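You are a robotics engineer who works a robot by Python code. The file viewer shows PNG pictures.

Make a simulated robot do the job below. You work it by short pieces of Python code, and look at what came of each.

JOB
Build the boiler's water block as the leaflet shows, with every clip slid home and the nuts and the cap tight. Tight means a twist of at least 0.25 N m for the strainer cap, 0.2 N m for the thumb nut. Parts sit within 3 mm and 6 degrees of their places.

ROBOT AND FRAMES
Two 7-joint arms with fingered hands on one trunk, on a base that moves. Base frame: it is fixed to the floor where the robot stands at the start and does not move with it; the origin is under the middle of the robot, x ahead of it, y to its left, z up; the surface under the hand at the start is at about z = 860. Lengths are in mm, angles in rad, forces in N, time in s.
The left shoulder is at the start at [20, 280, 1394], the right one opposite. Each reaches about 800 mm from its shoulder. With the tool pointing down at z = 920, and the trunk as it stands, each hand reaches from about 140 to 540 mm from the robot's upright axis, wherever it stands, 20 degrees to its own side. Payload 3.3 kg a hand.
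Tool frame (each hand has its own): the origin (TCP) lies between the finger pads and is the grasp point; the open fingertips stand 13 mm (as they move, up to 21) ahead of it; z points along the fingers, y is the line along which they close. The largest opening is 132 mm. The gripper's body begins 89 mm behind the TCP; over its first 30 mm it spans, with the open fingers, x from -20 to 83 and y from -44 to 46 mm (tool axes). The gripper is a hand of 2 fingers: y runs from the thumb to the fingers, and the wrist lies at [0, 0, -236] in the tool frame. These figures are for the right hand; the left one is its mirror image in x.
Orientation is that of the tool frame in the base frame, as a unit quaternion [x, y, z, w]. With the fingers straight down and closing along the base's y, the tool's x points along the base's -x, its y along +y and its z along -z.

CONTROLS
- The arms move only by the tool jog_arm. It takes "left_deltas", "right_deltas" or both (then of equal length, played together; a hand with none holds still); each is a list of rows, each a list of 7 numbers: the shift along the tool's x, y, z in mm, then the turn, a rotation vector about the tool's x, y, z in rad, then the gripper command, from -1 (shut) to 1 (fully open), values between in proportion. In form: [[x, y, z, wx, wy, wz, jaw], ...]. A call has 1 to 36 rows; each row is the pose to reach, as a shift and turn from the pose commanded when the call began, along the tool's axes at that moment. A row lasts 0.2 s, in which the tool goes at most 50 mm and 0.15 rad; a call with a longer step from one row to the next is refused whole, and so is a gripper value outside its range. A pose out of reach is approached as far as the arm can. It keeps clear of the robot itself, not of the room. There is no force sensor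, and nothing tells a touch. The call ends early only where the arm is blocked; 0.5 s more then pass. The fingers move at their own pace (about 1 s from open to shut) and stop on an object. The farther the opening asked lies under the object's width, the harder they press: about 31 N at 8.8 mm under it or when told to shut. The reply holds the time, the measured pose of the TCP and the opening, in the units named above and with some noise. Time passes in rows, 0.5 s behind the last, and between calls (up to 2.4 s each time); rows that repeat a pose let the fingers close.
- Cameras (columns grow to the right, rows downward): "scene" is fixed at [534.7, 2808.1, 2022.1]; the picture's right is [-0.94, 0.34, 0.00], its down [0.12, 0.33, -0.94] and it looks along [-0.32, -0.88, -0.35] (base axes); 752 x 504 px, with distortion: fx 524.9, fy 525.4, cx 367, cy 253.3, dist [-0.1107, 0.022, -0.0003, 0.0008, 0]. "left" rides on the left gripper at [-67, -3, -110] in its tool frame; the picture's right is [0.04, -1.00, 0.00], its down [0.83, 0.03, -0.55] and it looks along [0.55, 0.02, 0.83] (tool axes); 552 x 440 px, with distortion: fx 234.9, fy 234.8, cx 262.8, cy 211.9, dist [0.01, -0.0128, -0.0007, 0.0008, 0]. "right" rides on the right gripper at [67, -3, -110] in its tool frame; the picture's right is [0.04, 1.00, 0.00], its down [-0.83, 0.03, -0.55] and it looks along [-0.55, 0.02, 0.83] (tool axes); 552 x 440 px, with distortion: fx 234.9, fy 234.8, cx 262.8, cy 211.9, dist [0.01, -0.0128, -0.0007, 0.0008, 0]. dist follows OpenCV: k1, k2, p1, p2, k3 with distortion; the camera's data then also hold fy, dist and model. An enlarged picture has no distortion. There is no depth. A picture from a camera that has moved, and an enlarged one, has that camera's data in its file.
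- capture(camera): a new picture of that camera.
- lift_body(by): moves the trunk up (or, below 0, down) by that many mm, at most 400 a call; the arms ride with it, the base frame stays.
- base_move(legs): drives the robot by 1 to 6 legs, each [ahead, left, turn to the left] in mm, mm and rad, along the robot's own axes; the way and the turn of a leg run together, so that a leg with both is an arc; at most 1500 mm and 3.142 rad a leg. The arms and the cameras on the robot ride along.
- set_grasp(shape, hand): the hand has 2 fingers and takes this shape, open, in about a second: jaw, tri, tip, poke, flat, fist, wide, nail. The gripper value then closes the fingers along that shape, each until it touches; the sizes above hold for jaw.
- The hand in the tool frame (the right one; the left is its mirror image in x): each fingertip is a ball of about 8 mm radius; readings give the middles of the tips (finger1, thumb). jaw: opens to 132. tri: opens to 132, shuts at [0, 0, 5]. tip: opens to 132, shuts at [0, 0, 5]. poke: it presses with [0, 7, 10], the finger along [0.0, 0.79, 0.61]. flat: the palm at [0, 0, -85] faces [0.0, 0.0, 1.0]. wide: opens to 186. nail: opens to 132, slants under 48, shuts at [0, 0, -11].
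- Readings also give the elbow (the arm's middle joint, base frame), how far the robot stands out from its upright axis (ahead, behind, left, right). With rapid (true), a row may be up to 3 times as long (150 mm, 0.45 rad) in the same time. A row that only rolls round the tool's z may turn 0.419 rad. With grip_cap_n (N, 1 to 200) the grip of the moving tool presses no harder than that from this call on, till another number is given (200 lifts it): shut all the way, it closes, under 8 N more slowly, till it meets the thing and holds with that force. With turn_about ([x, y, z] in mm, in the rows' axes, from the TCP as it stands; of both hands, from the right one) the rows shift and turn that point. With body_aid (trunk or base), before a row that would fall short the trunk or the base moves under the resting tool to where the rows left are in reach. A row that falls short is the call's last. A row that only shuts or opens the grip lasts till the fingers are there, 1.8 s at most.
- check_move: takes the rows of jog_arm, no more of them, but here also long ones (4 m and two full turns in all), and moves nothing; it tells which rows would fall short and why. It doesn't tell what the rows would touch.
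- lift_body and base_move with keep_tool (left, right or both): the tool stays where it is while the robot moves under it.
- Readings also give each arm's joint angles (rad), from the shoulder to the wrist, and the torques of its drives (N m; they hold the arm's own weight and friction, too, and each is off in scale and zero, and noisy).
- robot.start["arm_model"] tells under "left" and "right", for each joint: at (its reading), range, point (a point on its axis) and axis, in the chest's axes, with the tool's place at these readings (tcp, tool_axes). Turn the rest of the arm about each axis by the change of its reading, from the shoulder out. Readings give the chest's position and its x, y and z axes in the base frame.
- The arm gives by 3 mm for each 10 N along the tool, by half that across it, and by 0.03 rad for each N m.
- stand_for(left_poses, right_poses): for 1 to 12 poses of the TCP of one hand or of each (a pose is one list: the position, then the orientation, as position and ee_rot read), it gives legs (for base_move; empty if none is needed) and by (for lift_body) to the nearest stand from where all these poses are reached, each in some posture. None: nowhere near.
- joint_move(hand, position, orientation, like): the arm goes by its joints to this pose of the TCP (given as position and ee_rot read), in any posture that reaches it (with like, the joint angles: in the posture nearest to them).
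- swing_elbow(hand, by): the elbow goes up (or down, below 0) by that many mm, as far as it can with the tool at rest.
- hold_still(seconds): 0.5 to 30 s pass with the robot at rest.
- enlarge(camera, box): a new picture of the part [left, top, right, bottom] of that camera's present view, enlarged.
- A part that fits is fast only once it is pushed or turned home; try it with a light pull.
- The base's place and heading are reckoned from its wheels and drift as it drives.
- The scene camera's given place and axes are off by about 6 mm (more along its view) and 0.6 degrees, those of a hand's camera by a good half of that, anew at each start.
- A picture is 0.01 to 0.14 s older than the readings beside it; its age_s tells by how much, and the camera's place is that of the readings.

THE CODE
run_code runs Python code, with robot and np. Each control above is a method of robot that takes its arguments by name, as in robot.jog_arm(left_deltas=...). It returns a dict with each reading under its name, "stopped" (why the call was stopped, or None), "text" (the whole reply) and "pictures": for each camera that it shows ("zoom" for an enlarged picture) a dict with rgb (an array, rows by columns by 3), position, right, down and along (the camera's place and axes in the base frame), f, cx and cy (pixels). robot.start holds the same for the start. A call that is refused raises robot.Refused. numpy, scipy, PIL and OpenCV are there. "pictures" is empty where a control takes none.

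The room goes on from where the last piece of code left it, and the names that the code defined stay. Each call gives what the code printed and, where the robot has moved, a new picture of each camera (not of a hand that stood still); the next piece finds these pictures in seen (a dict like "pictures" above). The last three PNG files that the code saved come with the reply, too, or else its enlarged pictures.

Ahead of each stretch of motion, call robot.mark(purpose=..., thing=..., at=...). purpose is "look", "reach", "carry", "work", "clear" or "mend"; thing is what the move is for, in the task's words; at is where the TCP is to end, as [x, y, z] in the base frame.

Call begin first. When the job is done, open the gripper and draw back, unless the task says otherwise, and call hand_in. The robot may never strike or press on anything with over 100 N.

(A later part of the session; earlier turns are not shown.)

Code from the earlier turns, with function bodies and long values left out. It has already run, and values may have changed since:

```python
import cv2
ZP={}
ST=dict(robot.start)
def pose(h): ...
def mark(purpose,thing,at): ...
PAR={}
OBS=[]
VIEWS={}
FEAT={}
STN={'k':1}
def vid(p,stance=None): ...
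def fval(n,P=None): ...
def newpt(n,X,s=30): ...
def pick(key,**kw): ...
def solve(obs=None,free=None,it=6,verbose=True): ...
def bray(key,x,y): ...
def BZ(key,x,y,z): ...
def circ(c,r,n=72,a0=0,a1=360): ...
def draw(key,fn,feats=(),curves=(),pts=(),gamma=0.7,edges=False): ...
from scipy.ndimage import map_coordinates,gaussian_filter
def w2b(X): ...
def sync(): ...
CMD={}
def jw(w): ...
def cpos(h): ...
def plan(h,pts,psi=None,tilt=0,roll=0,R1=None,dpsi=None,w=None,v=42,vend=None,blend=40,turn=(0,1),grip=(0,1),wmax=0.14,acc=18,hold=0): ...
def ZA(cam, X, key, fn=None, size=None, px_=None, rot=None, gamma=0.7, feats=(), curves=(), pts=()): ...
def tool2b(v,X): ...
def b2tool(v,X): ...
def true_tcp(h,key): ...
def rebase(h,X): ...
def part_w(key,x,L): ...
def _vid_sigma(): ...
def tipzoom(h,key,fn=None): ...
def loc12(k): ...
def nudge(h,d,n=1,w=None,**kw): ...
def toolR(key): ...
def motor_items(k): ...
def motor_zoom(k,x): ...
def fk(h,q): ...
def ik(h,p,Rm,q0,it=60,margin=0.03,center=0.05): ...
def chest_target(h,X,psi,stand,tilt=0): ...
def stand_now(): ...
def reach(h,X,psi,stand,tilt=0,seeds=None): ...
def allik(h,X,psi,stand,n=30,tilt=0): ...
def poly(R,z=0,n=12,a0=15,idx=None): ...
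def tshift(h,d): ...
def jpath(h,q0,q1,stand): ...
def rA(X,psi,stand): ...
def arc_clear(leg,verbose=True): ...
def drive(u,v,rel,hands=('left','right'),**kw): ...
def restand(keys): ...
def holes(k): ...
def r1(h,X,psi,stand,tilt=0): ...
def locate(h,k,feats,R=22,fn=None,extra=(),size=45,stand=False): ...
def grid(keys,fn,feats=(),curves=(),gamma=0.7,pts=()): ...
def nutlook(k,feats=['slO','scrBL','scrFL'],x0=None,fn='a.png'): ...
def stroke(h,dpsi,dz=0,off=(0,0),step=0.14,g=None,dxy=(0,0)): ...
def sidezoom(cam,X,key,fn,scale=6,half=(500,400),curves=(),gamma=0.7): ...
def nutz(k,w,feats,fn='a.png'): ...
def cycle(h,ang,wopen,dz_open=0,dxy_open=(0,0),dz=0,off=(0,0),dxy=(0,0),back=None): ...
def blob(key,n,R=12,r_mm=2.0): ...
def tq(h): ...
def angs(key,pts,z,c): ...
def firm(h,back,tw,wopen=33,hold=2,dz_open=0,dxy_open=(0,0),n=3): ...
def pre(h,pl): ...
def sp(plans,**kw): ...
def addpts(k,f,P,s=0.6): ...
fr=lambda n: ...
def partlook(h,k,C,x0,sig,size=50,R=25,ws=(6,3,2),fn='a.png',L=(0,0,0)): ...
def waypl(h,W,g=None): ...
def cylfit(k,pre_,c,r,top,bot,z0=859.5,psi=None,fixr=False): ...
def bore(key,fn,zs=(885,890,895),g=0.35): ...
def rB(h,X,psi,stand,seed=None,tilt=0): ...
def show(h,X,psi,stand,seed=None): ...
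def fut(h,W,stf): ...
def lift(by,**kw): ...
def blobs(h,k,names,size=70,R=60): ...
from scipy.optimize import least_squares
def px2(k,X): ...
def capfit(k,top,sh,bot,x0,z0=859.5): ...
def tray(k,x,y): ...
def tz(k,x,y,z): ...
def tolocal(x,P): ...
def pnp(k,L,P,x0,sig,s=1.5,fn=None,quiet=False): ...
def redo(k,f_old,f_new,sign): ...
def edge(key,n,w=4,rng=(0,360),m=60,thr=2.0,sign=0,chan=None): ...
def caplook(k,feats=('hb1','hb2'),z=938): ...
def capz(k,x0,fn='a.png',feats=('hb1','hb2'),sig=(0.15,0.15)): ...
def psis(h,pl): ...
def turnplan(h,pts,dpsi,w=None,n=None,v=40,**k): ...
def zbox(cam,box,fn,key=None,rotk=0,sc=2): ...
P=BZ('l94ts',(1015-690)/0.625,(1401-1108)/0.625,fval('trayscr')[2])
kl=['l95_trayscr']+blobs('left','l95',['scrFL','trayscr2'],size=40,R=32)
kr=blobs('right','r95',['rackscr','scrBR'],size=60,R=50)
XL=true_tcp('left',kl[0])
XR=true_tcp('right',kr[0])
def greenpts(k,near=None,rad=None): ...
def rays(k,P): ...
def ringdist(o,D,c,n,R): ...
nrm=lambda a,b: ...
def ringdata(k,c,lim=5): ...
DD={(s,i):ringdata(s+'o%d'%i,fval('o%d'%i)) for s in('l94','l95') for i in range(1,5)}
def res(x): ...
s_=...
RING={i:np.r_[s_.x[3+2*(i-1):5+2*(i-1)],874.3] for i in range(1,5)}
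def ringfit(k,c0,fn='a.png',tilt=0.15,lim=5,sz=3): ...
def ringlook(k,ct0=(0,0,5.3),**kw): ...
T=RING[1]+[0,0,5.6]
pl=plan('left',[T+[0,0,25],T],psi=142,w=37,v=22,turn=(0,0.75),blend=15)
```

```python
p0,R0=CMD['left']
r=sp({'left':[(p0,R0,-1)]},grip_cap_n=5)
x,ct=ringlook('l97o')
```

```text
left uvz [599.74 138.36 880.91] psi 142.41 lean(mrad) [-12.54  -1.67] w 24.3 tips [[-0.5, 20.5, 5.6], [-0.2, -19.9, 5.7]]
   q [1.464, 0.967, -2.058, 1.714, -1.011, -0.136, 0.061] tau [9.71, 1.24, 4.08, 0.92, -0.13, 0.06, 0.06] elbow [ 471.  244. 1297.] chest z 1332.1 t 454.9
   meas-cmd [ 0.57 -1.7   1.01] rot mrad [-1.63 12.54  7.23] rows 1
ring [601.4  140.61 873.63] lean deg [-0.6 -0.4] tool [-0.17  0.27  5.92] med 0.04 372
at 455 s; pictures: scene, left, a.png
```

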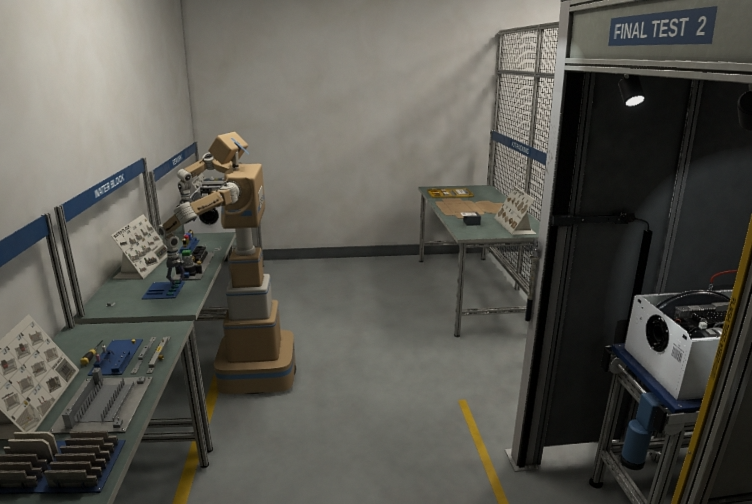

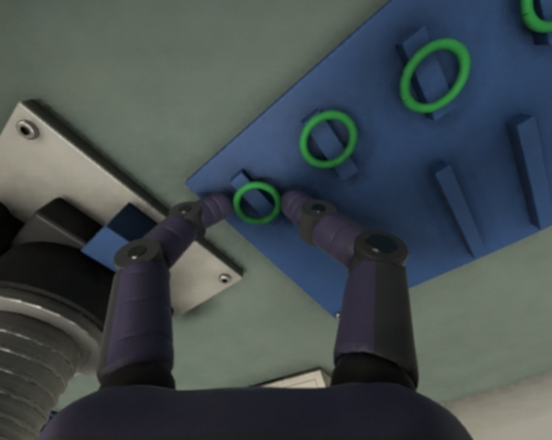

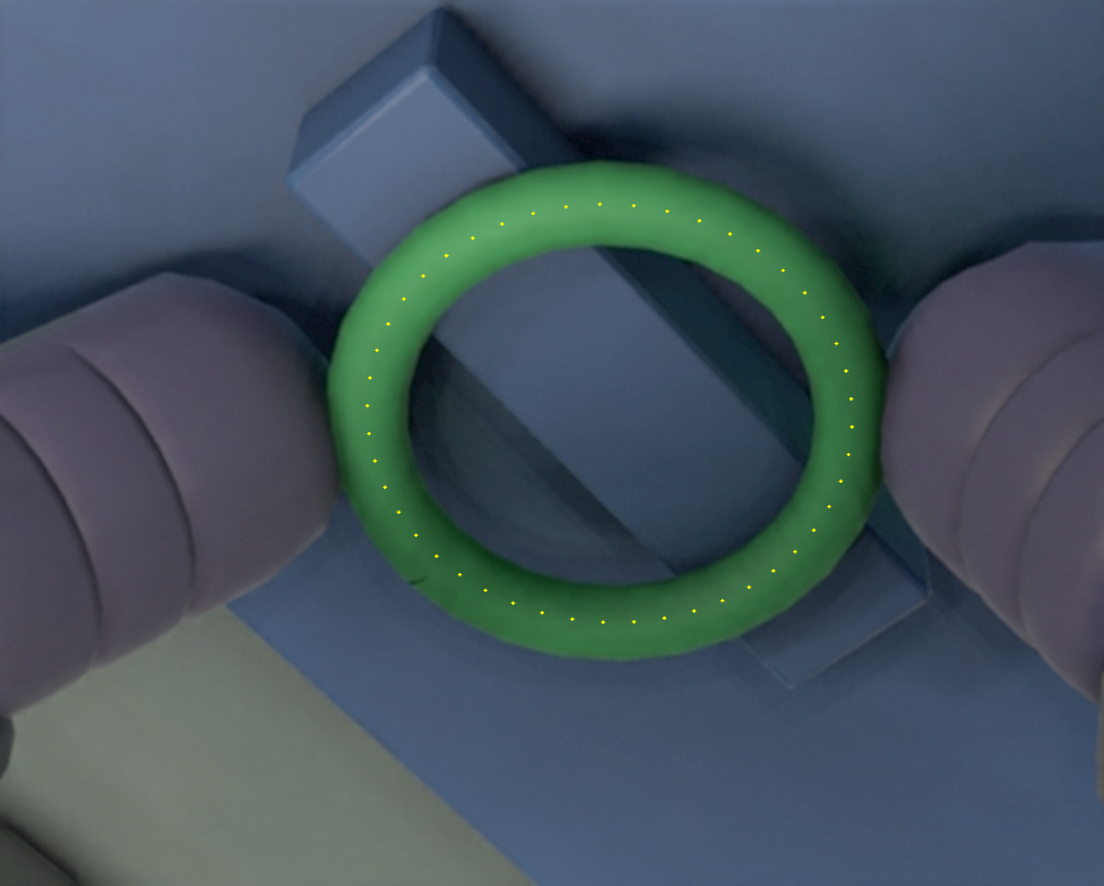

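```python
PORT={i:np.array(fval('hb%d'%i)[:3]) for i in range(1,5)};print(PORT)
def ringcarry(i):
    mark('carry','O-ring into port %d'%i,[564,PORT[i][1],937])
    c0=cpos('left');P=PORT[i]
    pl=plan('left',[c0+[0,0,22],[640,c0[1]-25,935],[672,40,962],[668,-60,962],[600,P[1]+6,958],[P[0],P[1],955],[P[0],P[1],947]],psi=90,v=36,blend=30,turn=(0.1,0.8))
    return sp({'left':pl},grip_cap_n=5)
r=ringcarry(1)
X=locate('left','l98',['hb2','hb3'],fn='b.png')
x,ct=ringlook('l98o',ct)
```

```text
{1: array([ 563.94, -126.12,  910.07]), 2: array([ 563.94, -179.99,  910.07]), 3: array([ 563.94, -233.86,  910.07]), 4: array([ 563.94, -287.73,  910.07])}
left uvz [ 567.09 -127.83  948.82] psi 90.38 lean(mrad) [-12.  -6.] w 23.2 tips [[0.3, 19.9, 4.9], [-0.2, -19.9, 5.7]]
   q [1.602, 0.236, -1.934, 1.972, -1.22, -0.106, 0.141] tau [12.14, 0.29, 4.83, 0.4, 0.03, 0.07, -0.03] elbow [ 579.   62. 1326.] chest z 1330.2 t 458.7
   meas-cmd [ 3.15 -1.71  1.82] rot mrad [-5.97 12.01  6.56] rows 13
obs 2 median rms 1.21 worst [('l98_hb2', 'hb2', 0.9), ('l98_hb3', 'hb3', 0.5)]
v124 [-0.37 -0.33  1.72] mrad [ 0.84 -0.27  1.35] +- [0.13 0.23 0.37 1.57 1.92 1.  ]
left true tcp [ 566.23 -126.52  950.5 ]  -cmd [ 2.29 -0.39  3.5 ]  reading-true [ 0.86 -1.31 -1.68] rot-cmd mrad [-5.32 11.76  7.96]
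ring [ 565.74 -126.49  944.76] lean deg [-0.5  1.9] tool [-0.06  0.43  5.75] med 0.06 387
at 459 s; pictures: scene, left, b.png, a.png
```

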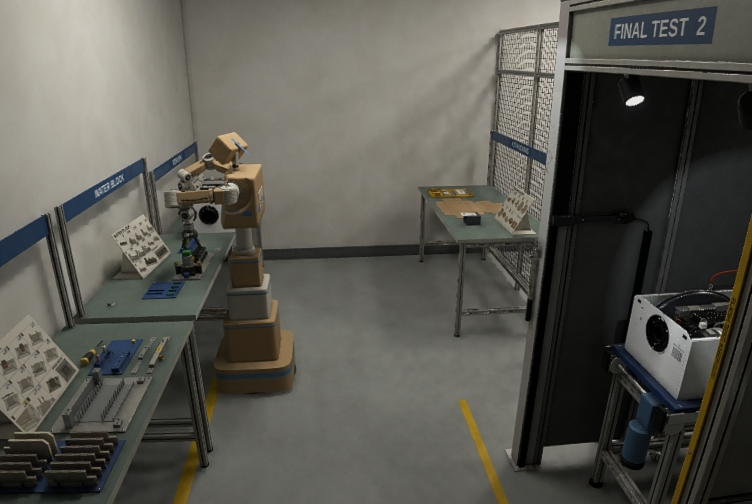

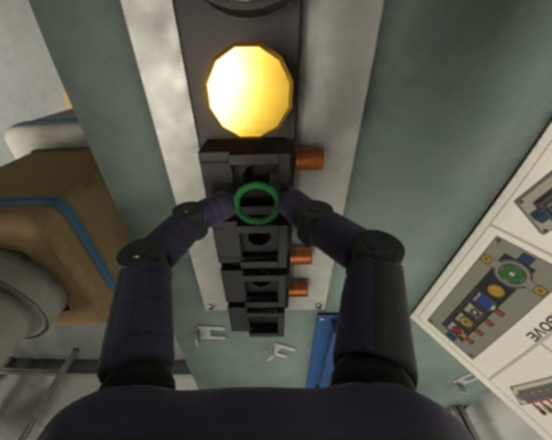

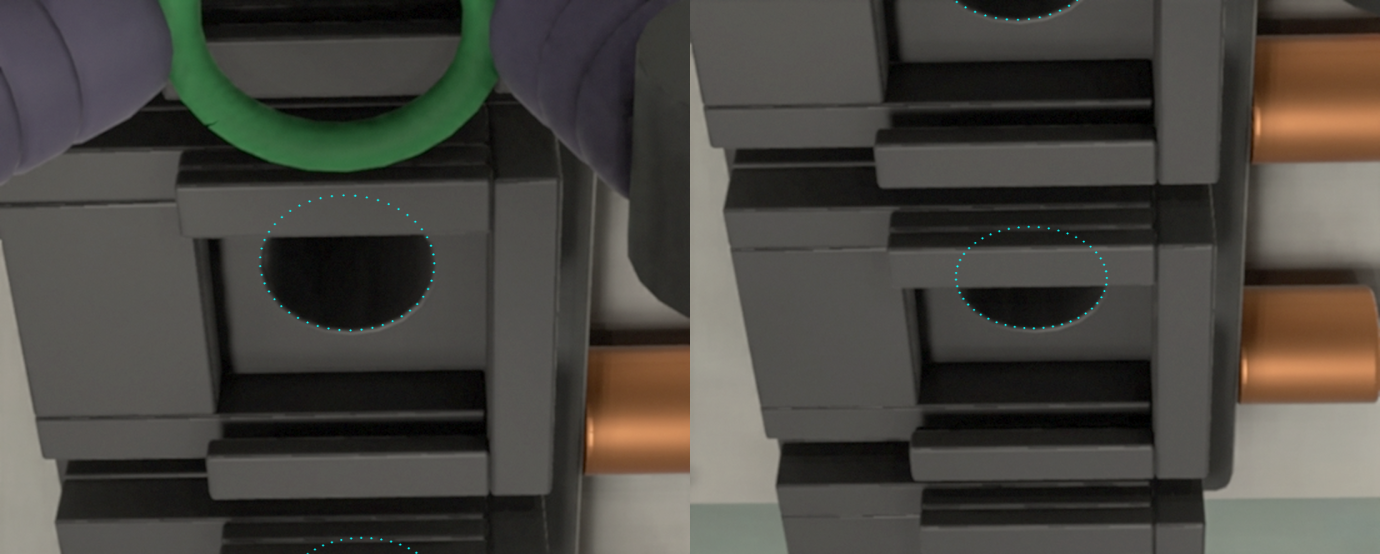

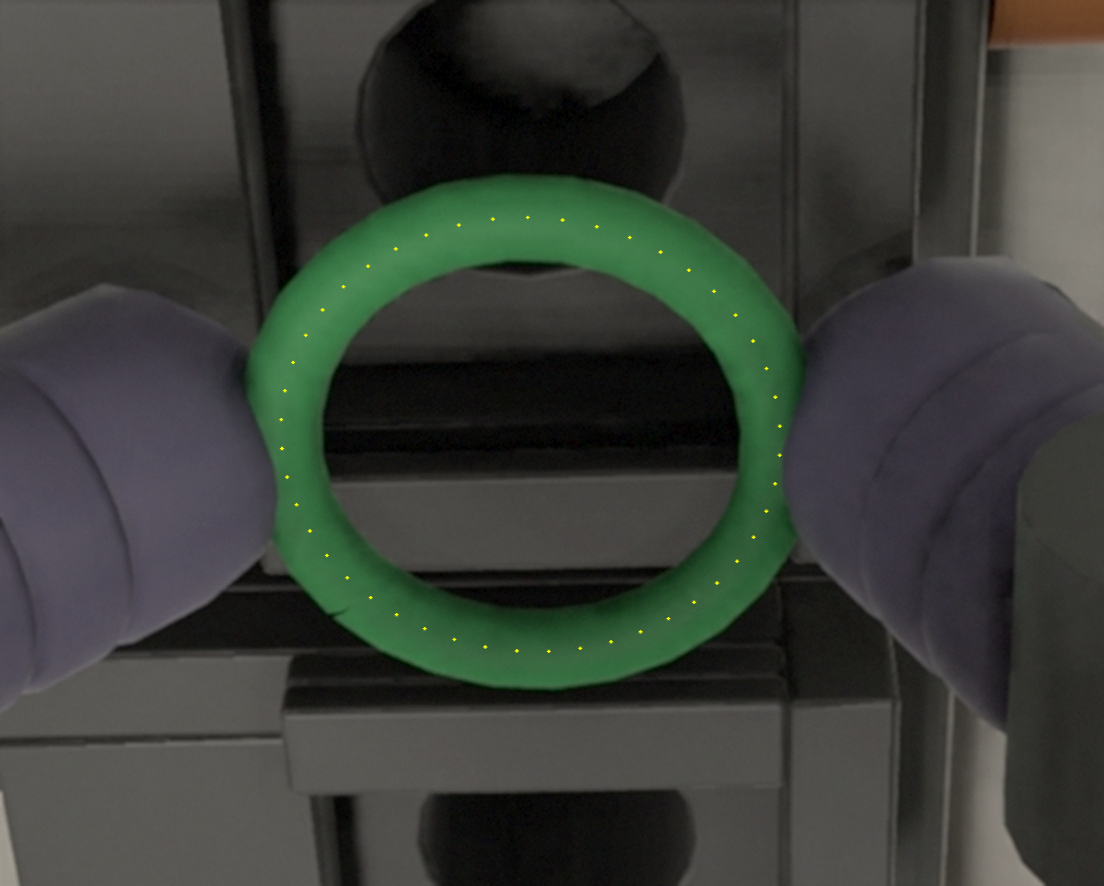

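```python
OBS[:]=[o for o in OBS if not o['key'].startswith('l98_')]
X=locate('left','l98',['scrFR','scrBR',('hb2',(170,370)),('hb1',(-15,195))])
x,ct=ringfit('l98o',tool2b(vid(ZP['l98o']),ct)[0],fn=None)
print([n for n in FEAT if n[-1]=='2']);print({n:round(v,2) for n,v in PAR.items() if not n.startswith('v') and '_' not in n and len(n)>1})
ZA('left',[560,-180,916],'l98p','a.png',size=62,rot=False,feats=[n for n in FEAT if n[-1]=='2' and n[0] in 'brsh' and len(n)==3],gamma=0.55)
ZA('left',[560,-126,916],'l98q','b.png',size=62,rot=False,feats=[n for n in FEAT if n[-1]=='1' and n[0] in 'brsh' and len(n)==3],gamma=0.55)
```

```text
obs 4 median rms 0.85 worst [('l98_hb1', 'hb1', 1.0), ('l98_hb2', 'hb2', 0.7), ('l98_scrFR', 'scrFR', 0.5), ('l98_scrBR', 'scrBR', 0.3)]
v124 [-0.71 -0.78  1.2 ] mrad [ 0.92 -1.94  2.06] +- [0.06 0.07 0.16 0.9  1.26 0.52]
left true tcp [ 566.03 -127.04  949.99]  -cmd [ 2.09 -0.91  2.99]  reading-true [ 1.06 -0.79 -1.16] rot-cmd mrad [-4.81 10.17  8.66]
ring [ 565.54 -127.01  944.24] lean deg [-0.6  1.9] tool [-0.06  0.43  5.75] med 0.06 387
['h2', 'bL2', 'rL2', 'sL2', 'bR2', 'rR2', 'sR2', 'hc2', 'tip0v12', 'tip1v12', 'hub2', 'nut2', 'trayscr2', 'o2', 'nzl32', 'nzl42', 'hb2']
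{'scU': np.float64(71.97), 'scV0': np.float64(75.1), 'scV1': np.float64(-334.62), 'scZ': np.float64(870.89), 'sd': np.float64(65.98), 'studZ': np.float64(937.51), 'postZ': np.float64(917.75), 'shaftZ': np.float64(906.64), 'slV': np.float64(-69.99), 'slZ': np.float64(929.94), 'p1V': np.float64(-126.12), 'pitch': np.float64(53.87), 'floorZ': np.float64(910.07), 'railZ': np.float64(923.45), 'shelfZ': np.float64(916.82), 'hw': np.float64(21.61), 'backU': np.float64(21.57), 'railF': np.float64(-15.65), 'shelfF': np.float64(-35.69), 'plU': np.float64(81.11), 'plV0': np.float64(83.95), 'plV1': np.float64(-343.99), 'plZ': np.float64(867.43), 'pU': np.float64(563.94), 'hoR': np.float64(41.9), 'reR': 37.0, 'boR': np.float64(30.44), 'reZ': np.float64(912.79), 'slR': np.float64(16.98), 'slI': 11.8, 'hR': np.float64(9.44), 'hoZ': np.float64(917.42), 'tipR': np.float64(8.47), 'hubR': np.float64(8.02), 'hubI': np.float64(3.36), 'discR': np.float64(26.07), 'discZ': np.float64(866.66), 'sealIr': np.float64(30.93), 'postR': np.float64(9.9), 'mhR': np.float64(3.78), 'mtR': np.float64(7.52), 'scR': np.float64(2.11), 'stR': np.float64(2.03), 'srU': np.float64(846.71), 'srV': np.float64(451.37), 'srZ': np.float64(886.32), 'srR': np.float64(10.28), 'srZ0': np.float64(859.5), 'hR2': np.float64(9.7)}
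at 459 s; pictures: a.png, b.png
```

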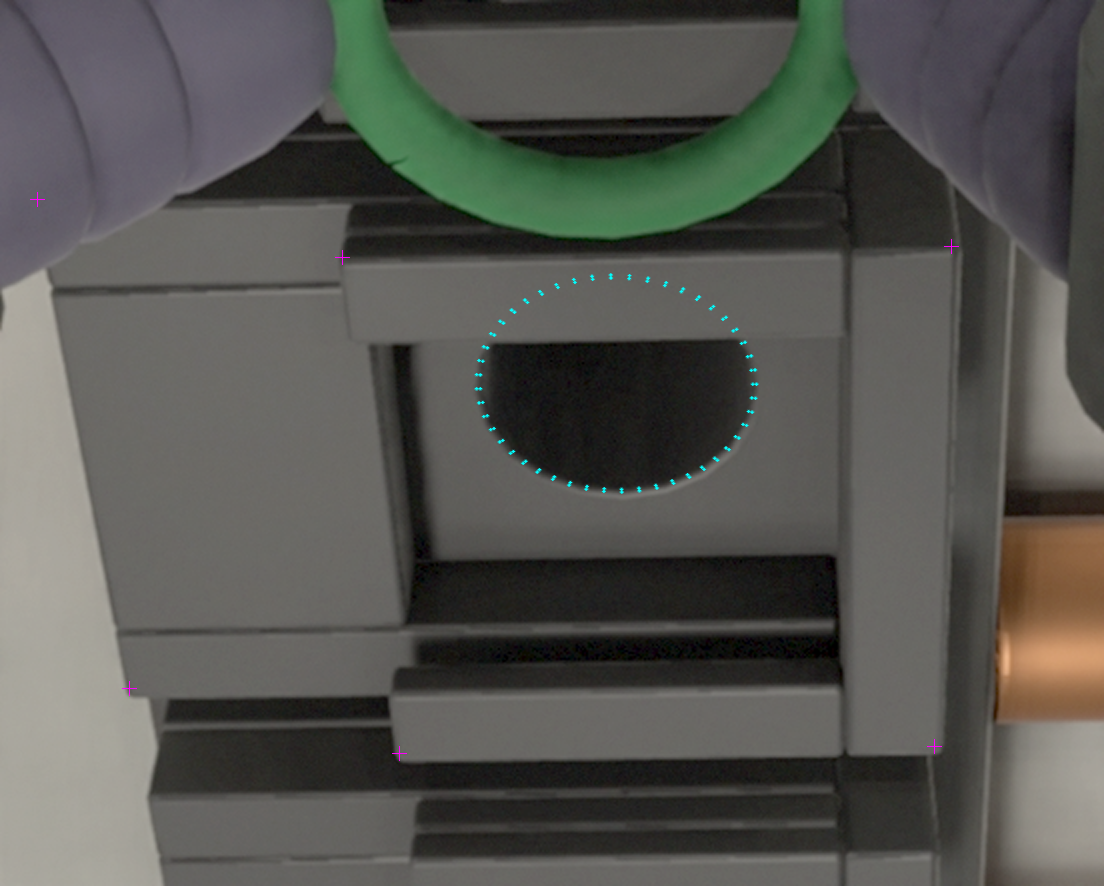

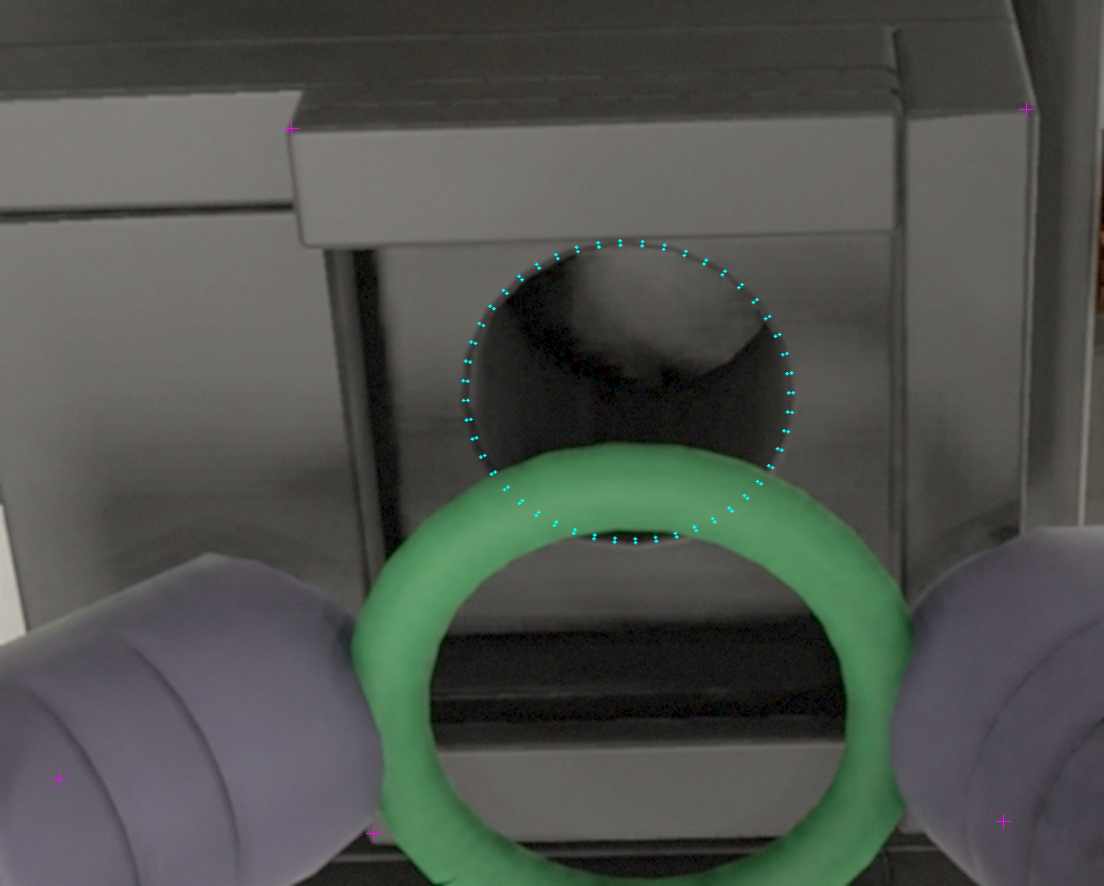

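```python
zr=PAR['railZ'];zs=PAR['shelfZ']
for k,i,pts in(('l98q',1,dict(nearOut=(600,122),nearIn=(600,240),farIn=(640,746),farOut=(640,838),backIn=(903,400),backOut=(1032,400),railF=(296,190))),('l98p',2,dict(nearOut=(600,256),nearIn=(600,340),farIn=(620,686),farOut=(620,757),backIn=(846,500),backOut=(949,500),railF=(394,720)))):
    for n,p_ in pts.items(): print(k,n,(BZ(k,*p_,zr)-PORT[i])[:2].round(2))
print('shelf edge',(BZ('l98p',385,480,zs)-PORT[2]).round(2),(BZ('l98p',85,480,zs)-PORT[2]).round(2),(BZ('l98p',250,629,zs)-PORT[2]).round(2),(BZ('l98p',200,289,zs)-PORT[2]).round(2))
vw=PORT[2][1]-15.6
for n,p_ in dict(floor=(620,557),ledge=(620,626),railbot=(620,664),railtop=(620,686)).items():
    o,d=bray('l98p',*p_);print(n,(o+d*(vw-o[1])/d[1]).round(2))
for n,p_ in dict(ledge=(600,204),l2=(600,199),l3=(600,226),top=(600,254)).items():
    o,d=bray('l98p',*p_);print('outer',n,(o+d*(PORT[2][1]+21.7-o[1])/d[1]).round(2))
```

```text
l98q nearOut [ 0.05 21.49]
l98q nearIn [-0.28 15.18]
l98q farIn [  0.44 -15.88]
l98q farOut [  0.16 -22.31]
l98q backIn [15.48  5.69]
l98q backOut [22.38  5.51]
l98q railF [-15.75  18.31]
l98p nearOut [ 0.18 21.33]
l98p nearIn [-0.1  14.78]
l98p farIn [ -0.01 -15.4 ]
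l98p farOut [ -0.27 -22.3 ]
l98p backIn [15.32  1.18]
l98p backOut [21.99  1.04]
l98p railF [-15.74 -18.37]
shelf edge [-15.62  -2.32   6.74] [-36.03  -1.89   6.74] [-26.34 -16.01   6.74] [-26.22  14.25   6.74]
floor [ 563.64 -195.59  910.48]
ledge [ 563.79 -195.59  917.48]
railbot [ 563.88 -195.59  921.16]
railtop [ 563.92 -195.59  923.25]
outer ledge [ 564.   -158.29  918.55]
outer l2 [ 563.98 -158.29  918.01]
outer l3 [ 564.06 -158.29  920.87]
outer top [ 564.14 -158.29  923.74]
at 459 s; pictures: none, as the robot has not moved
```

```python
rebase('left',X)
d=np.r_[PORT[1][:2]-x[:2]-[0,0.2],938.6-X[2]];T=X+d;print(d)
r=sp({'left':plan('left',[T+[0,0,5],T],psi=90,v=8)},grip_cap_n=5)
X=locate('left','l99',['scrFR','scrBR',('hb2',(190,350)),('hb1',(0,180))])
x,ct=ringlook('l99o',ct);print('off',x[:3]-PORT[1])
```

```text
[ -1.6    0.68 -11.39]
left uvz [ 566.13 -126.64  938.42] psi 90.38 lean(mrad) [-12.  -6.] w 23.3 tips [[0.3, 19.9, 4.9], [-0.2, -19.9, 5.7]]
   q [1.574, 0.234, -1.951, 1.955, -1.206, -0.134, 0.126] tau [12.16, -0.24, 4.81, 1.03, -0.11, 0.05, 0.06] elbow [ 578.   62. 1317.] chest z 1330.2 t 459.5
   meas-cmd [ 1.7  -0.28 -0.18] rot mrad [-5.97 12.01  6.56] rows 3
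obs 4 median rms 1.29 worst [('l99_hb1', 'hb1', 2.0), ('l99_scrBR', 'scrBR', 1.3), ('l99_scrFR', 'scrFR', 1.0), ('l99_hb2', 'hb2', 0.6)]
v125 [-0.31 -0.71  1.5 ] mrad [ 2.71 -0.18  0.59] +- [0.06 0.07 0.15 0.9  1.25 0.6 ]
left true tcp [ 565.6  -124.95  939.61]  -cmd [1.18 1.4  1.01]  reading-true [ 0.53 -1.69 -1.19] rot-cmd mrad [-4.    9.51  8.34]
ring [ 565.13 -124.5   934.48] lean deg [-0.8  0.2] tool [-0.47  0.42  5.14] med 0.06 385
off [ 1.19  1.63 24.4 ]
at 460 s; pictures: scene, left, a.png
```

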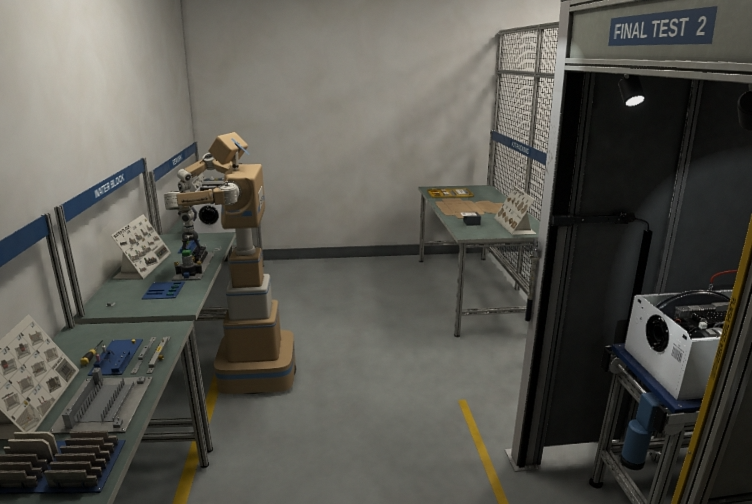

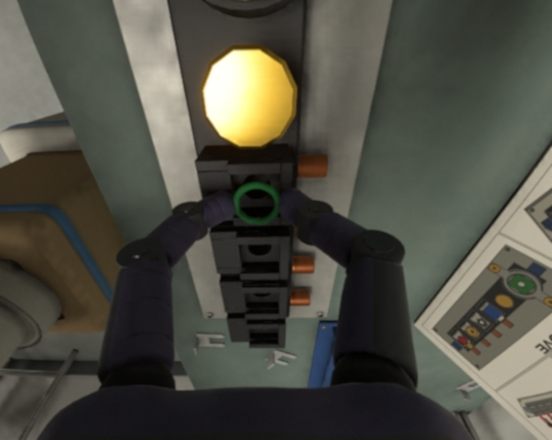

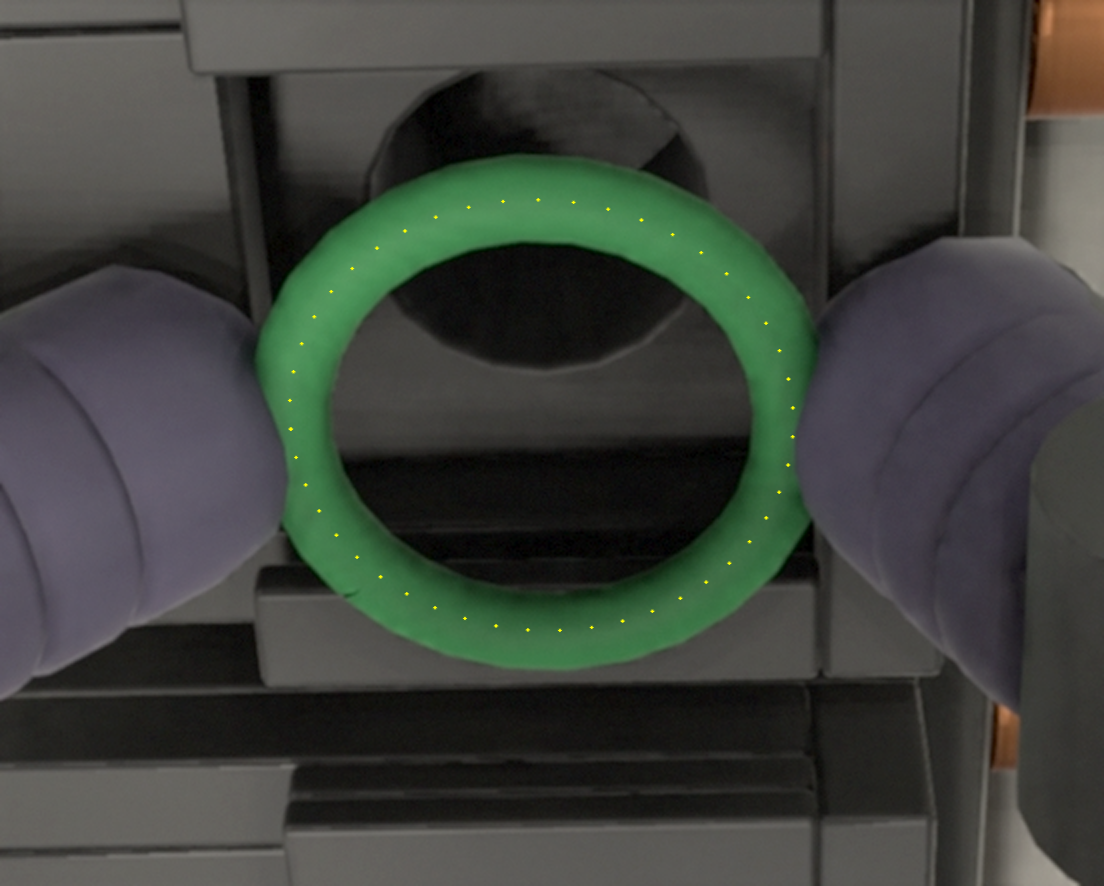

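```python
rebase('left',X)
r=nudge('left',[-1.0,-1.2,-1.0],1)
def portlook(k,i,ct):
    f=['scrFR','scrBR']+([('hb%d'%(i+1),(190,350))] if i<4 else [])+[('hb%d'%i,(220,320))]
    X=locate('left',k,f,R=22);x,ct=ringlook(k+'o',ct,sz=0.4);print('off',x[:3]-PORT[i]);return X,x,ct
X,x,ct=portlook('l100',1,[-0.2,0.4,5.5])
```

```text
left uvz [ 565.97 -126.79  937.92] psi 90.38 lean(mrad) [-10.4  -7.2] w 23.5 tips [[0.3, 19.9, 4.9], [-0.5, -19.4, 4.2]]
   q [1.573, 0.232, -1.951, 1.955, -1.208, -0.14, 0.129] tau [9.4, -1.05, 4.14, 0.92, 0.42, 0.22, -0.02] elbow [ 578.   62. 1317.] chest z 1330.2 t 459.9
   meas-cmd [ 1.36 -0.64 -0.69] rot mrad [-7.17 10.42  6.56] rows 1
obs 4 median rms 0.7 worst [('l100_scrBR', 'scrBR', 0.6), ('l100_hb2', 'hb2', 0.6), ('l100_hb1', 'hb1', 0.5), ('l100_scrFR', 'scrFR', 0.4)]
v126 [-0.53  1.65  1.77] mrad [ 3.06 -0.13  1.81] +- [0.07 0.1  0.19 0.95 1.24 0.57]
left true tcp [ 565.24 -125.68  938.22]  -cmd [ 0.64  0.48 -0.39]  reading-true [ 0.72 -1.11 -0.3 ] rot-cmd mrad [-5.79  7.97  8.92]
ring [ 564.79 -125.19  933.22] lean deg [-1.   0.2] tool [-0.52  0.41  5.  ] med 0.06 379
off [ 0.84  0.94 23.15]
at 460 s; pictures: scene, a.png
```

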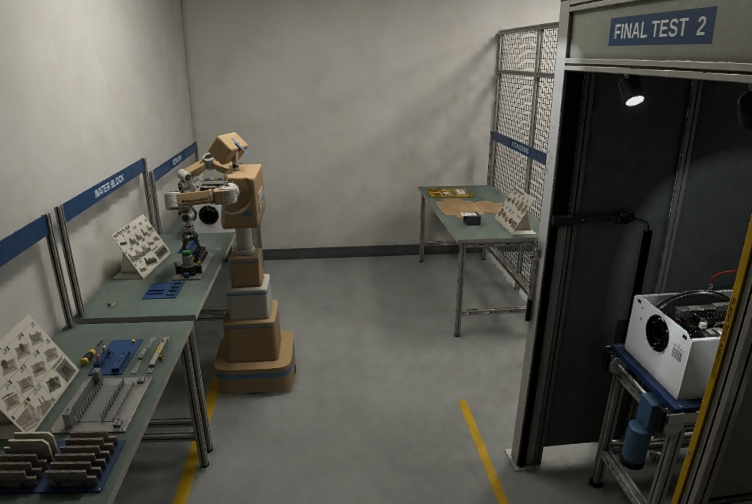

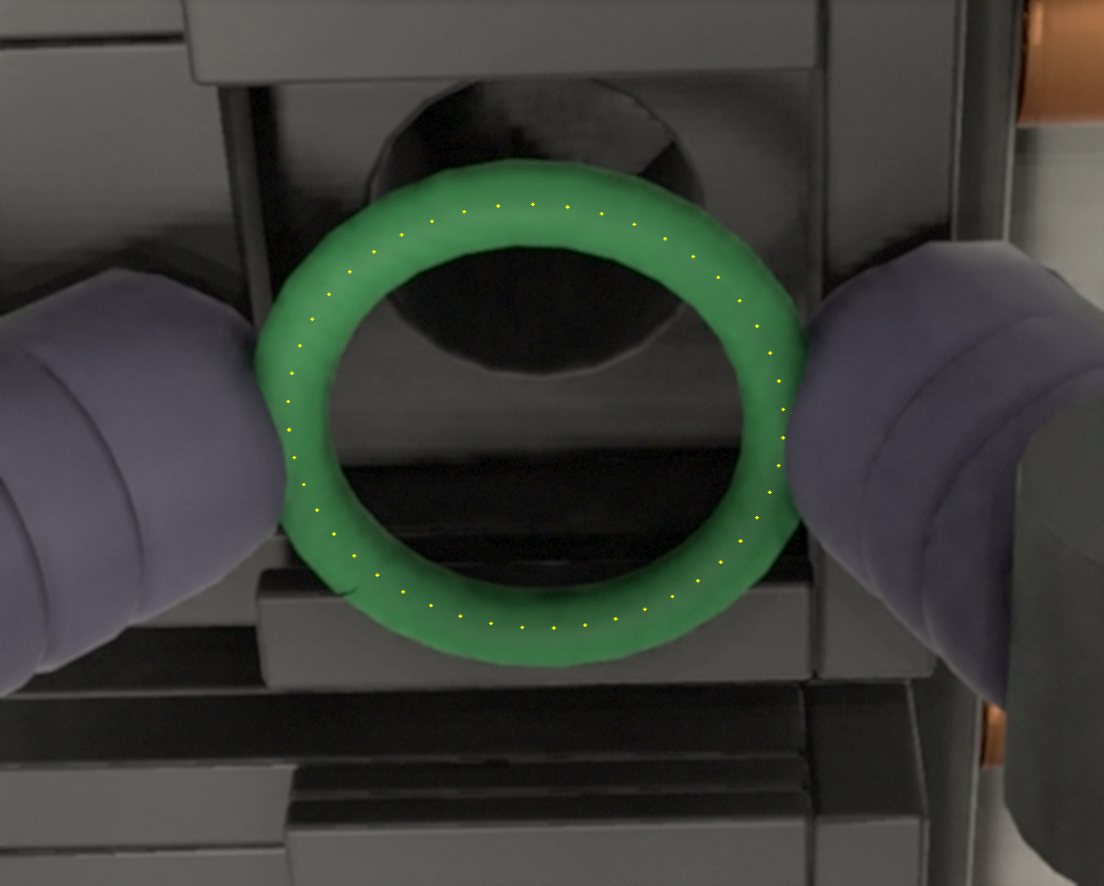

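```python
r=nudge('left',[-0.5,-0.6,1.3],1)
X,x,ct=portlook('l101',1,[-0.2,0.4,5.5])
```

```text
left uvz [ 565.44 -126.42  937.92] psi 90.54 lean(mrad) [-7.59 -6.81] w 23.8 tips [[0.3, 19.9, 4.9], [0.2, -20.1, 5.1]]
   q [1.573, 0.23, -1.95, 1.962, -1.21, -0.141, 0.138] tau [10.68, -1.23, 4.81, 1.28, 0.19, 0.32, -0.02] elbow [ 577.   61. 1319.] chest z 1330.1 t 460.4
   meas-cmd [ 1.34  0.33 -1.99] rot mrad [-6.78  7.61  9.36] rows 1
obs 4 median rms 0.7 worst [('l101_scrBR', 'scrBR', 0.6), ('l101_hb2', 'hb2', 0.6), ('l101_scrFR', 'scrFR', 0.5), ('l101_hb1', 'hb1', 0.5)]
v127 [0.07 1.35 1.27] mrad [ 2.9  -0.6   1.49] +- [0.07 0.1  0.19 0.94 1.24 0.57]
left true tcp [ 564.37 -126.19  938.23]  -cmd [ 0.26  0.56 -1.68]  reading-true [ 1.08 -0.23 -0.31] rot-cmd mrad [-4.6   6.09 10.61]
ring [ 564.11 -125.8   933.16] lean deg [-0.8  0.6] tool [-0.41  0.22  5.07] med 0.06 380
off [ 0.17  0.32 23.09]
at 460 s; pictures: scene, a.png
```

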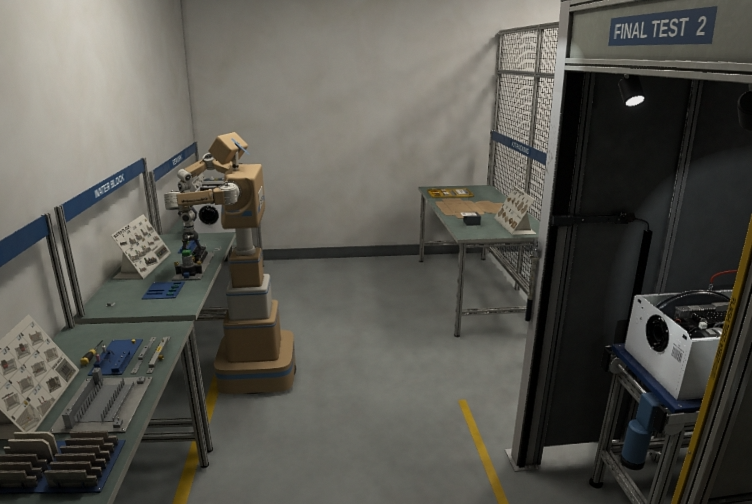

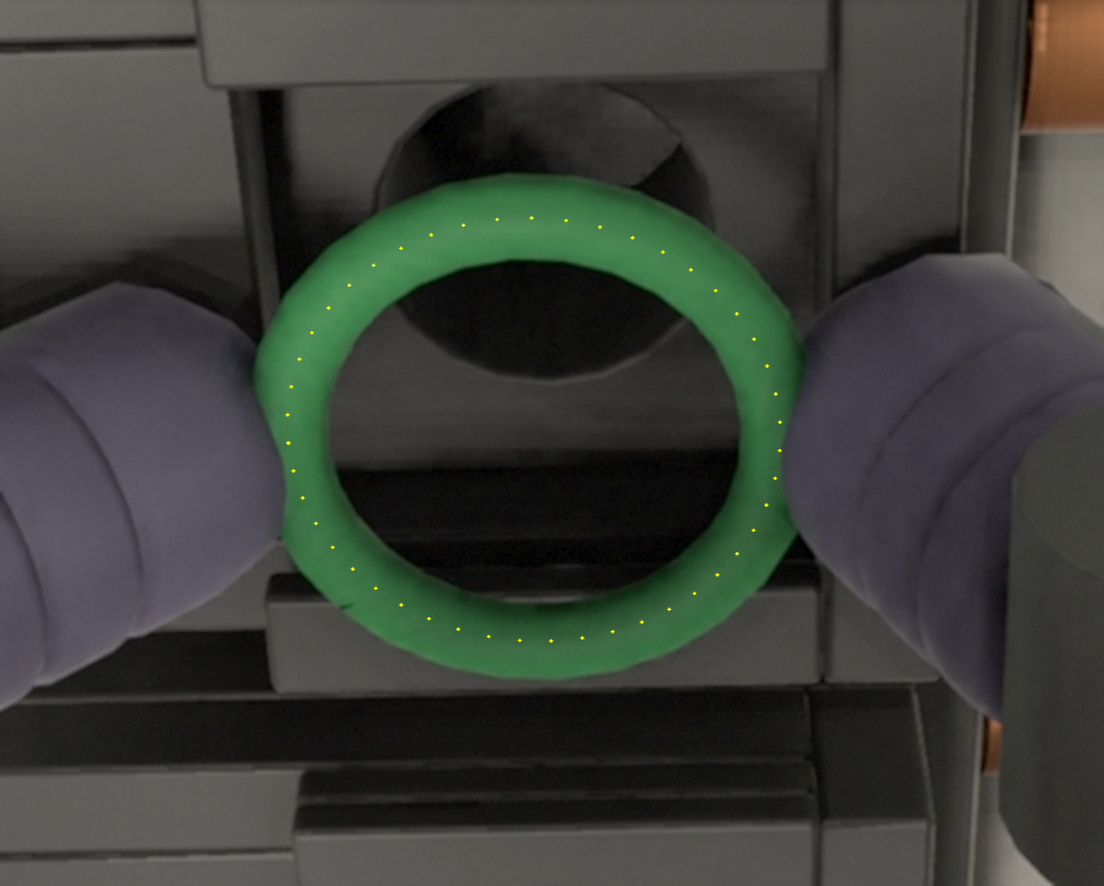

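```python
mark('clear','O-ring in port 1',[564,-126,960])
p0,R0=CMD['left']
r=sp({'left':[(p0,R0,jw(37))]},grip_cap_n=5)
def seatlook(k,i):
    f=['scrFR','scrBR']+([('hb%d'%(i+1),(190,350))] if i<4 else [])
    X=locate('left',k,f,R=22);ZA('left',PORT[i]+[0,0,4],k+'o',size=55,rot=False);x,_=ringfit(k+'o',PORT[i]+[0,0,2],lim=7);print('off',x[:3]-PORT[i]);return X,x
X,x=seatlook('l102',1)
```

```text
left uvz [ 564.67 -128.09  938.42] psi 90.38 lean(mrad) [-10.4  -7.2] w 37.7 tips [[0.3, 27.5, 4.9], [0.0, -28.1, 5.6]]
   q [1.571, 0.23, -1.951, 1.958, -1.208, -0.14, 0.134] tau [12.24, 0.13, 5.06, 0.87, -0.06, -0.03, -0.04] elbow [ 580.   62. 1315.] chest z 1330.2 t 461.6
   meas-cmd [ 0.57 -1.34 -1.49] rot mrad [-7.17 10.42  6.56] rows 1
obs 3 median rms 0.4 worst [('l102_hb2', 'hb2', 0.6), ('l102_scrBR', 'scrBR', 0.4), ('l102_scrFR', 'scrFR', 0.1)]
v128 [-0.49 -1.16  1.84] mrad [ 2.04 -0.32  1.11] +- [0.12 0.29 0.36 1.01 1.23 0.73]
left true tcp [ 563.44 -127.03  937.49]  -cmd [-0.66 -0.28 -2.42]  reading-true [ 1.23 -1.06  0.94] rot-cmd mrad [-5.3   9.38  8.34]
ring [ 563.3  -125.83  912.29] lean deg [-0.6  1.4] tool [-1.31 -0.1  25.2 ] med 0.07 333
off [-0.64  0.29  2.21]
at 462 s; pictures: scene, left, a.png
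```

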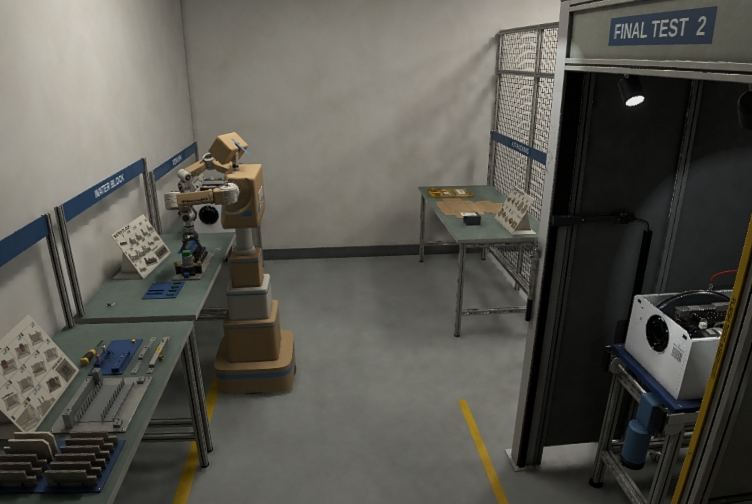

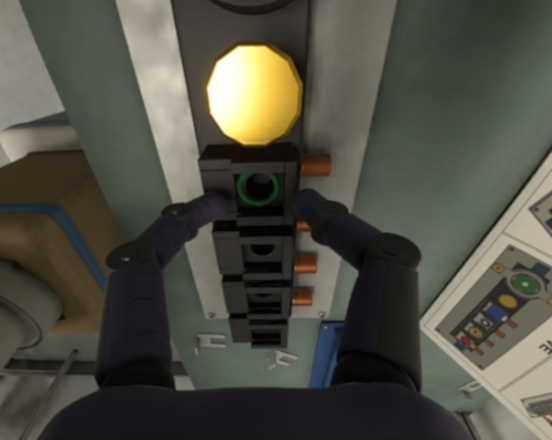

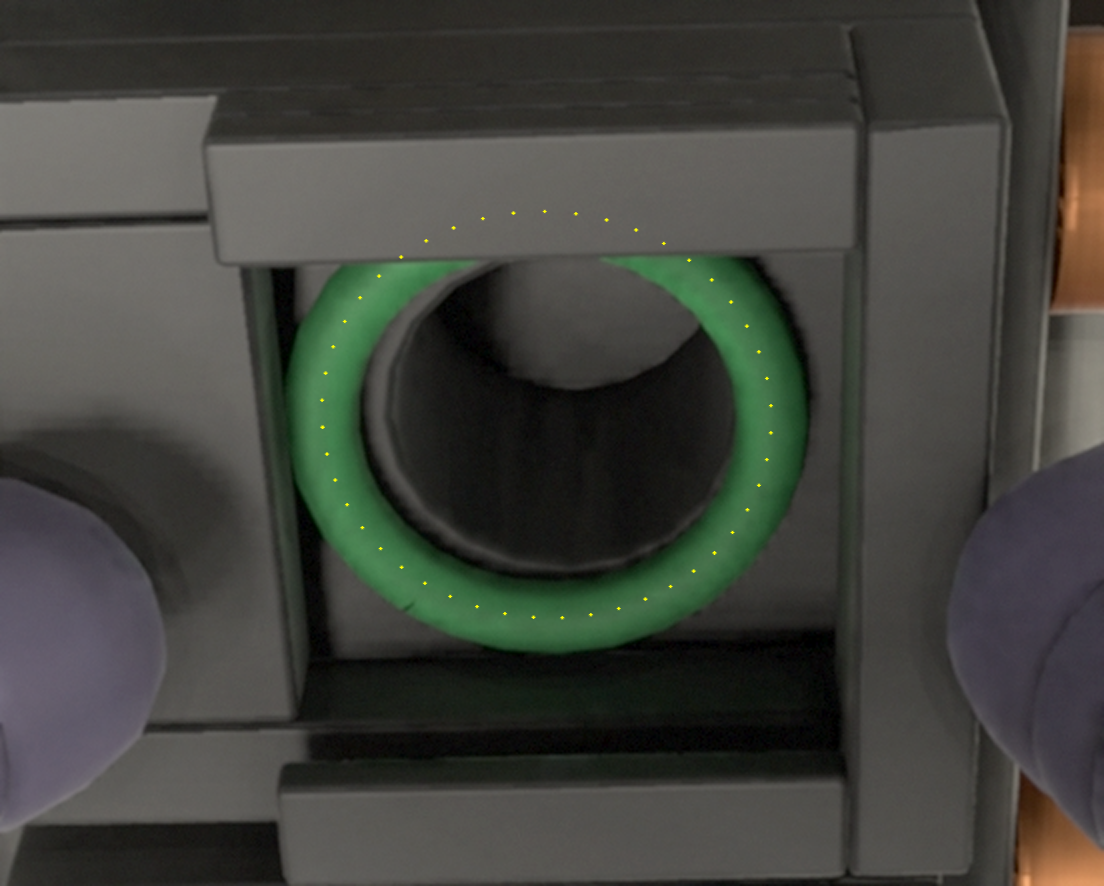

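```python
def ringfetch(j,X,corr=(1.5,-0.7,1.5)):
    rebase('left',X);mark('reach','O-ring %d'%j,RING[j]+[0,0,5.6]);T=RING[j]+np.array([0,0,5.6+4])+corr
    pl=plan('left',[X+[0,0,20],[600,X[1]+8,960],[668,-60,962],[672,40,960],[640,T[1]-25,930],T+[0,0,14],T],psi=142,w=37,v=42,blend=30,turn=(0.2,0.9))
    r=sp({'left':pl},grip_cap_n=5);return ringlook('l%d'%nk(),(0,0,9.6),tilt=0.01,lim=7)
KN=102
def nk():
    global KN;KN+=1;return KN
x,ct=ringfetch(2,X)
```

```text
left uvz [593.06 188.45 885.46] psi 142.16 lean(mrad) [-11.72  -7.91] w 37.7 tips [[0.3, 27.5, 4.9], [0.8, -27.2, 4.4]]
   q [1.497, 1.08, -2.087, 1.656, -0.993, -0.075, -0.103] tau [9.96, 0.14, 4.77, 0.8, -0.18, -0.12, 0.01] elbow [ 445.  265. 1306.] chest z 1330.0 t 465.4
   meas-cmd [-2.09 -1.17  0.06] rot mrad [-7.9  11.73  2.75] rows 13
ring [592.81 189.44 873.91] lean deg [-0.7 -0.1] tool [-0.03 -1.18 10.74] med 0.03 374
at 465 s; pictures: scene, left, a.png
```

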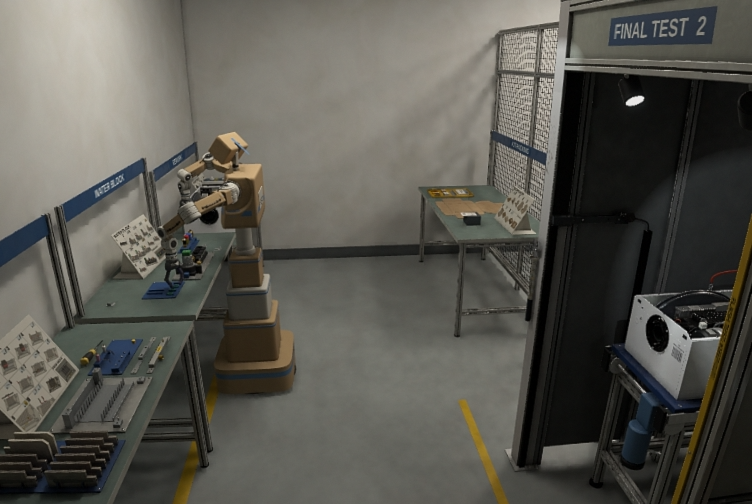

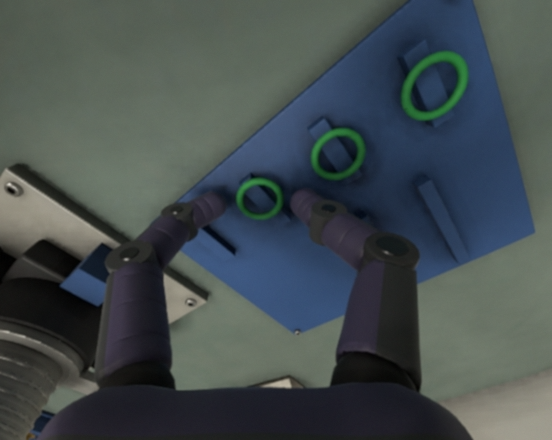

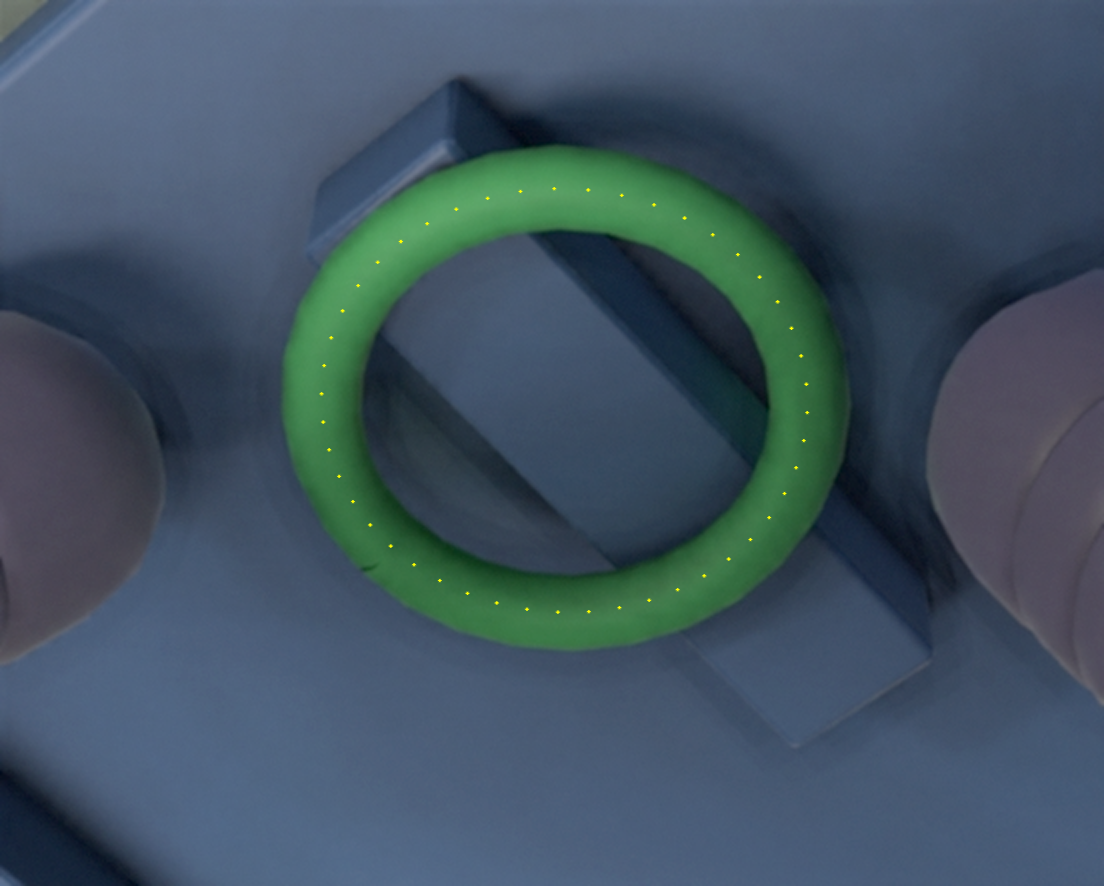

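```python
def ringdown(ct):
    T=tshift('left',[ct[0]+0.15,ct[1]-0.1,ct[2]-5.7]);nudge('left',T-cpos('left'),1)
    return ringlook('l%d'%nk(),(0,0,5.7),tilt=0.01)
x,ct=ringdown(ct)
```

```text
left uvz [594.64 190.56 880.76] psi 142.16 lean(mrad) [-11.34  -5.95] w 37.7 tips [[0.3, 27.5, 4.9], [0.8, -27.2, 4.4]]
   q [1.484, 1.073, -2.089, 1.637, -0.979, -0.072, -0.113] tau [9.0, 0.39, 4.16, 0.22, -0.03, 0.05, -0.06] elbow [ 444.  265. 1304.] chest z 1330.0 t 465.9
   meas-cmd [-1.39  0.01  0.4 ] rot mrad [-5.94 11.35  2.75] rows 1
ring [594.58 191.58 873.75] lean deg [-0.5 -0.1] tool [ 0.18 -0.14  6.41] med 0.03 373
at 466 s; pictures: scene, left, a.png
```

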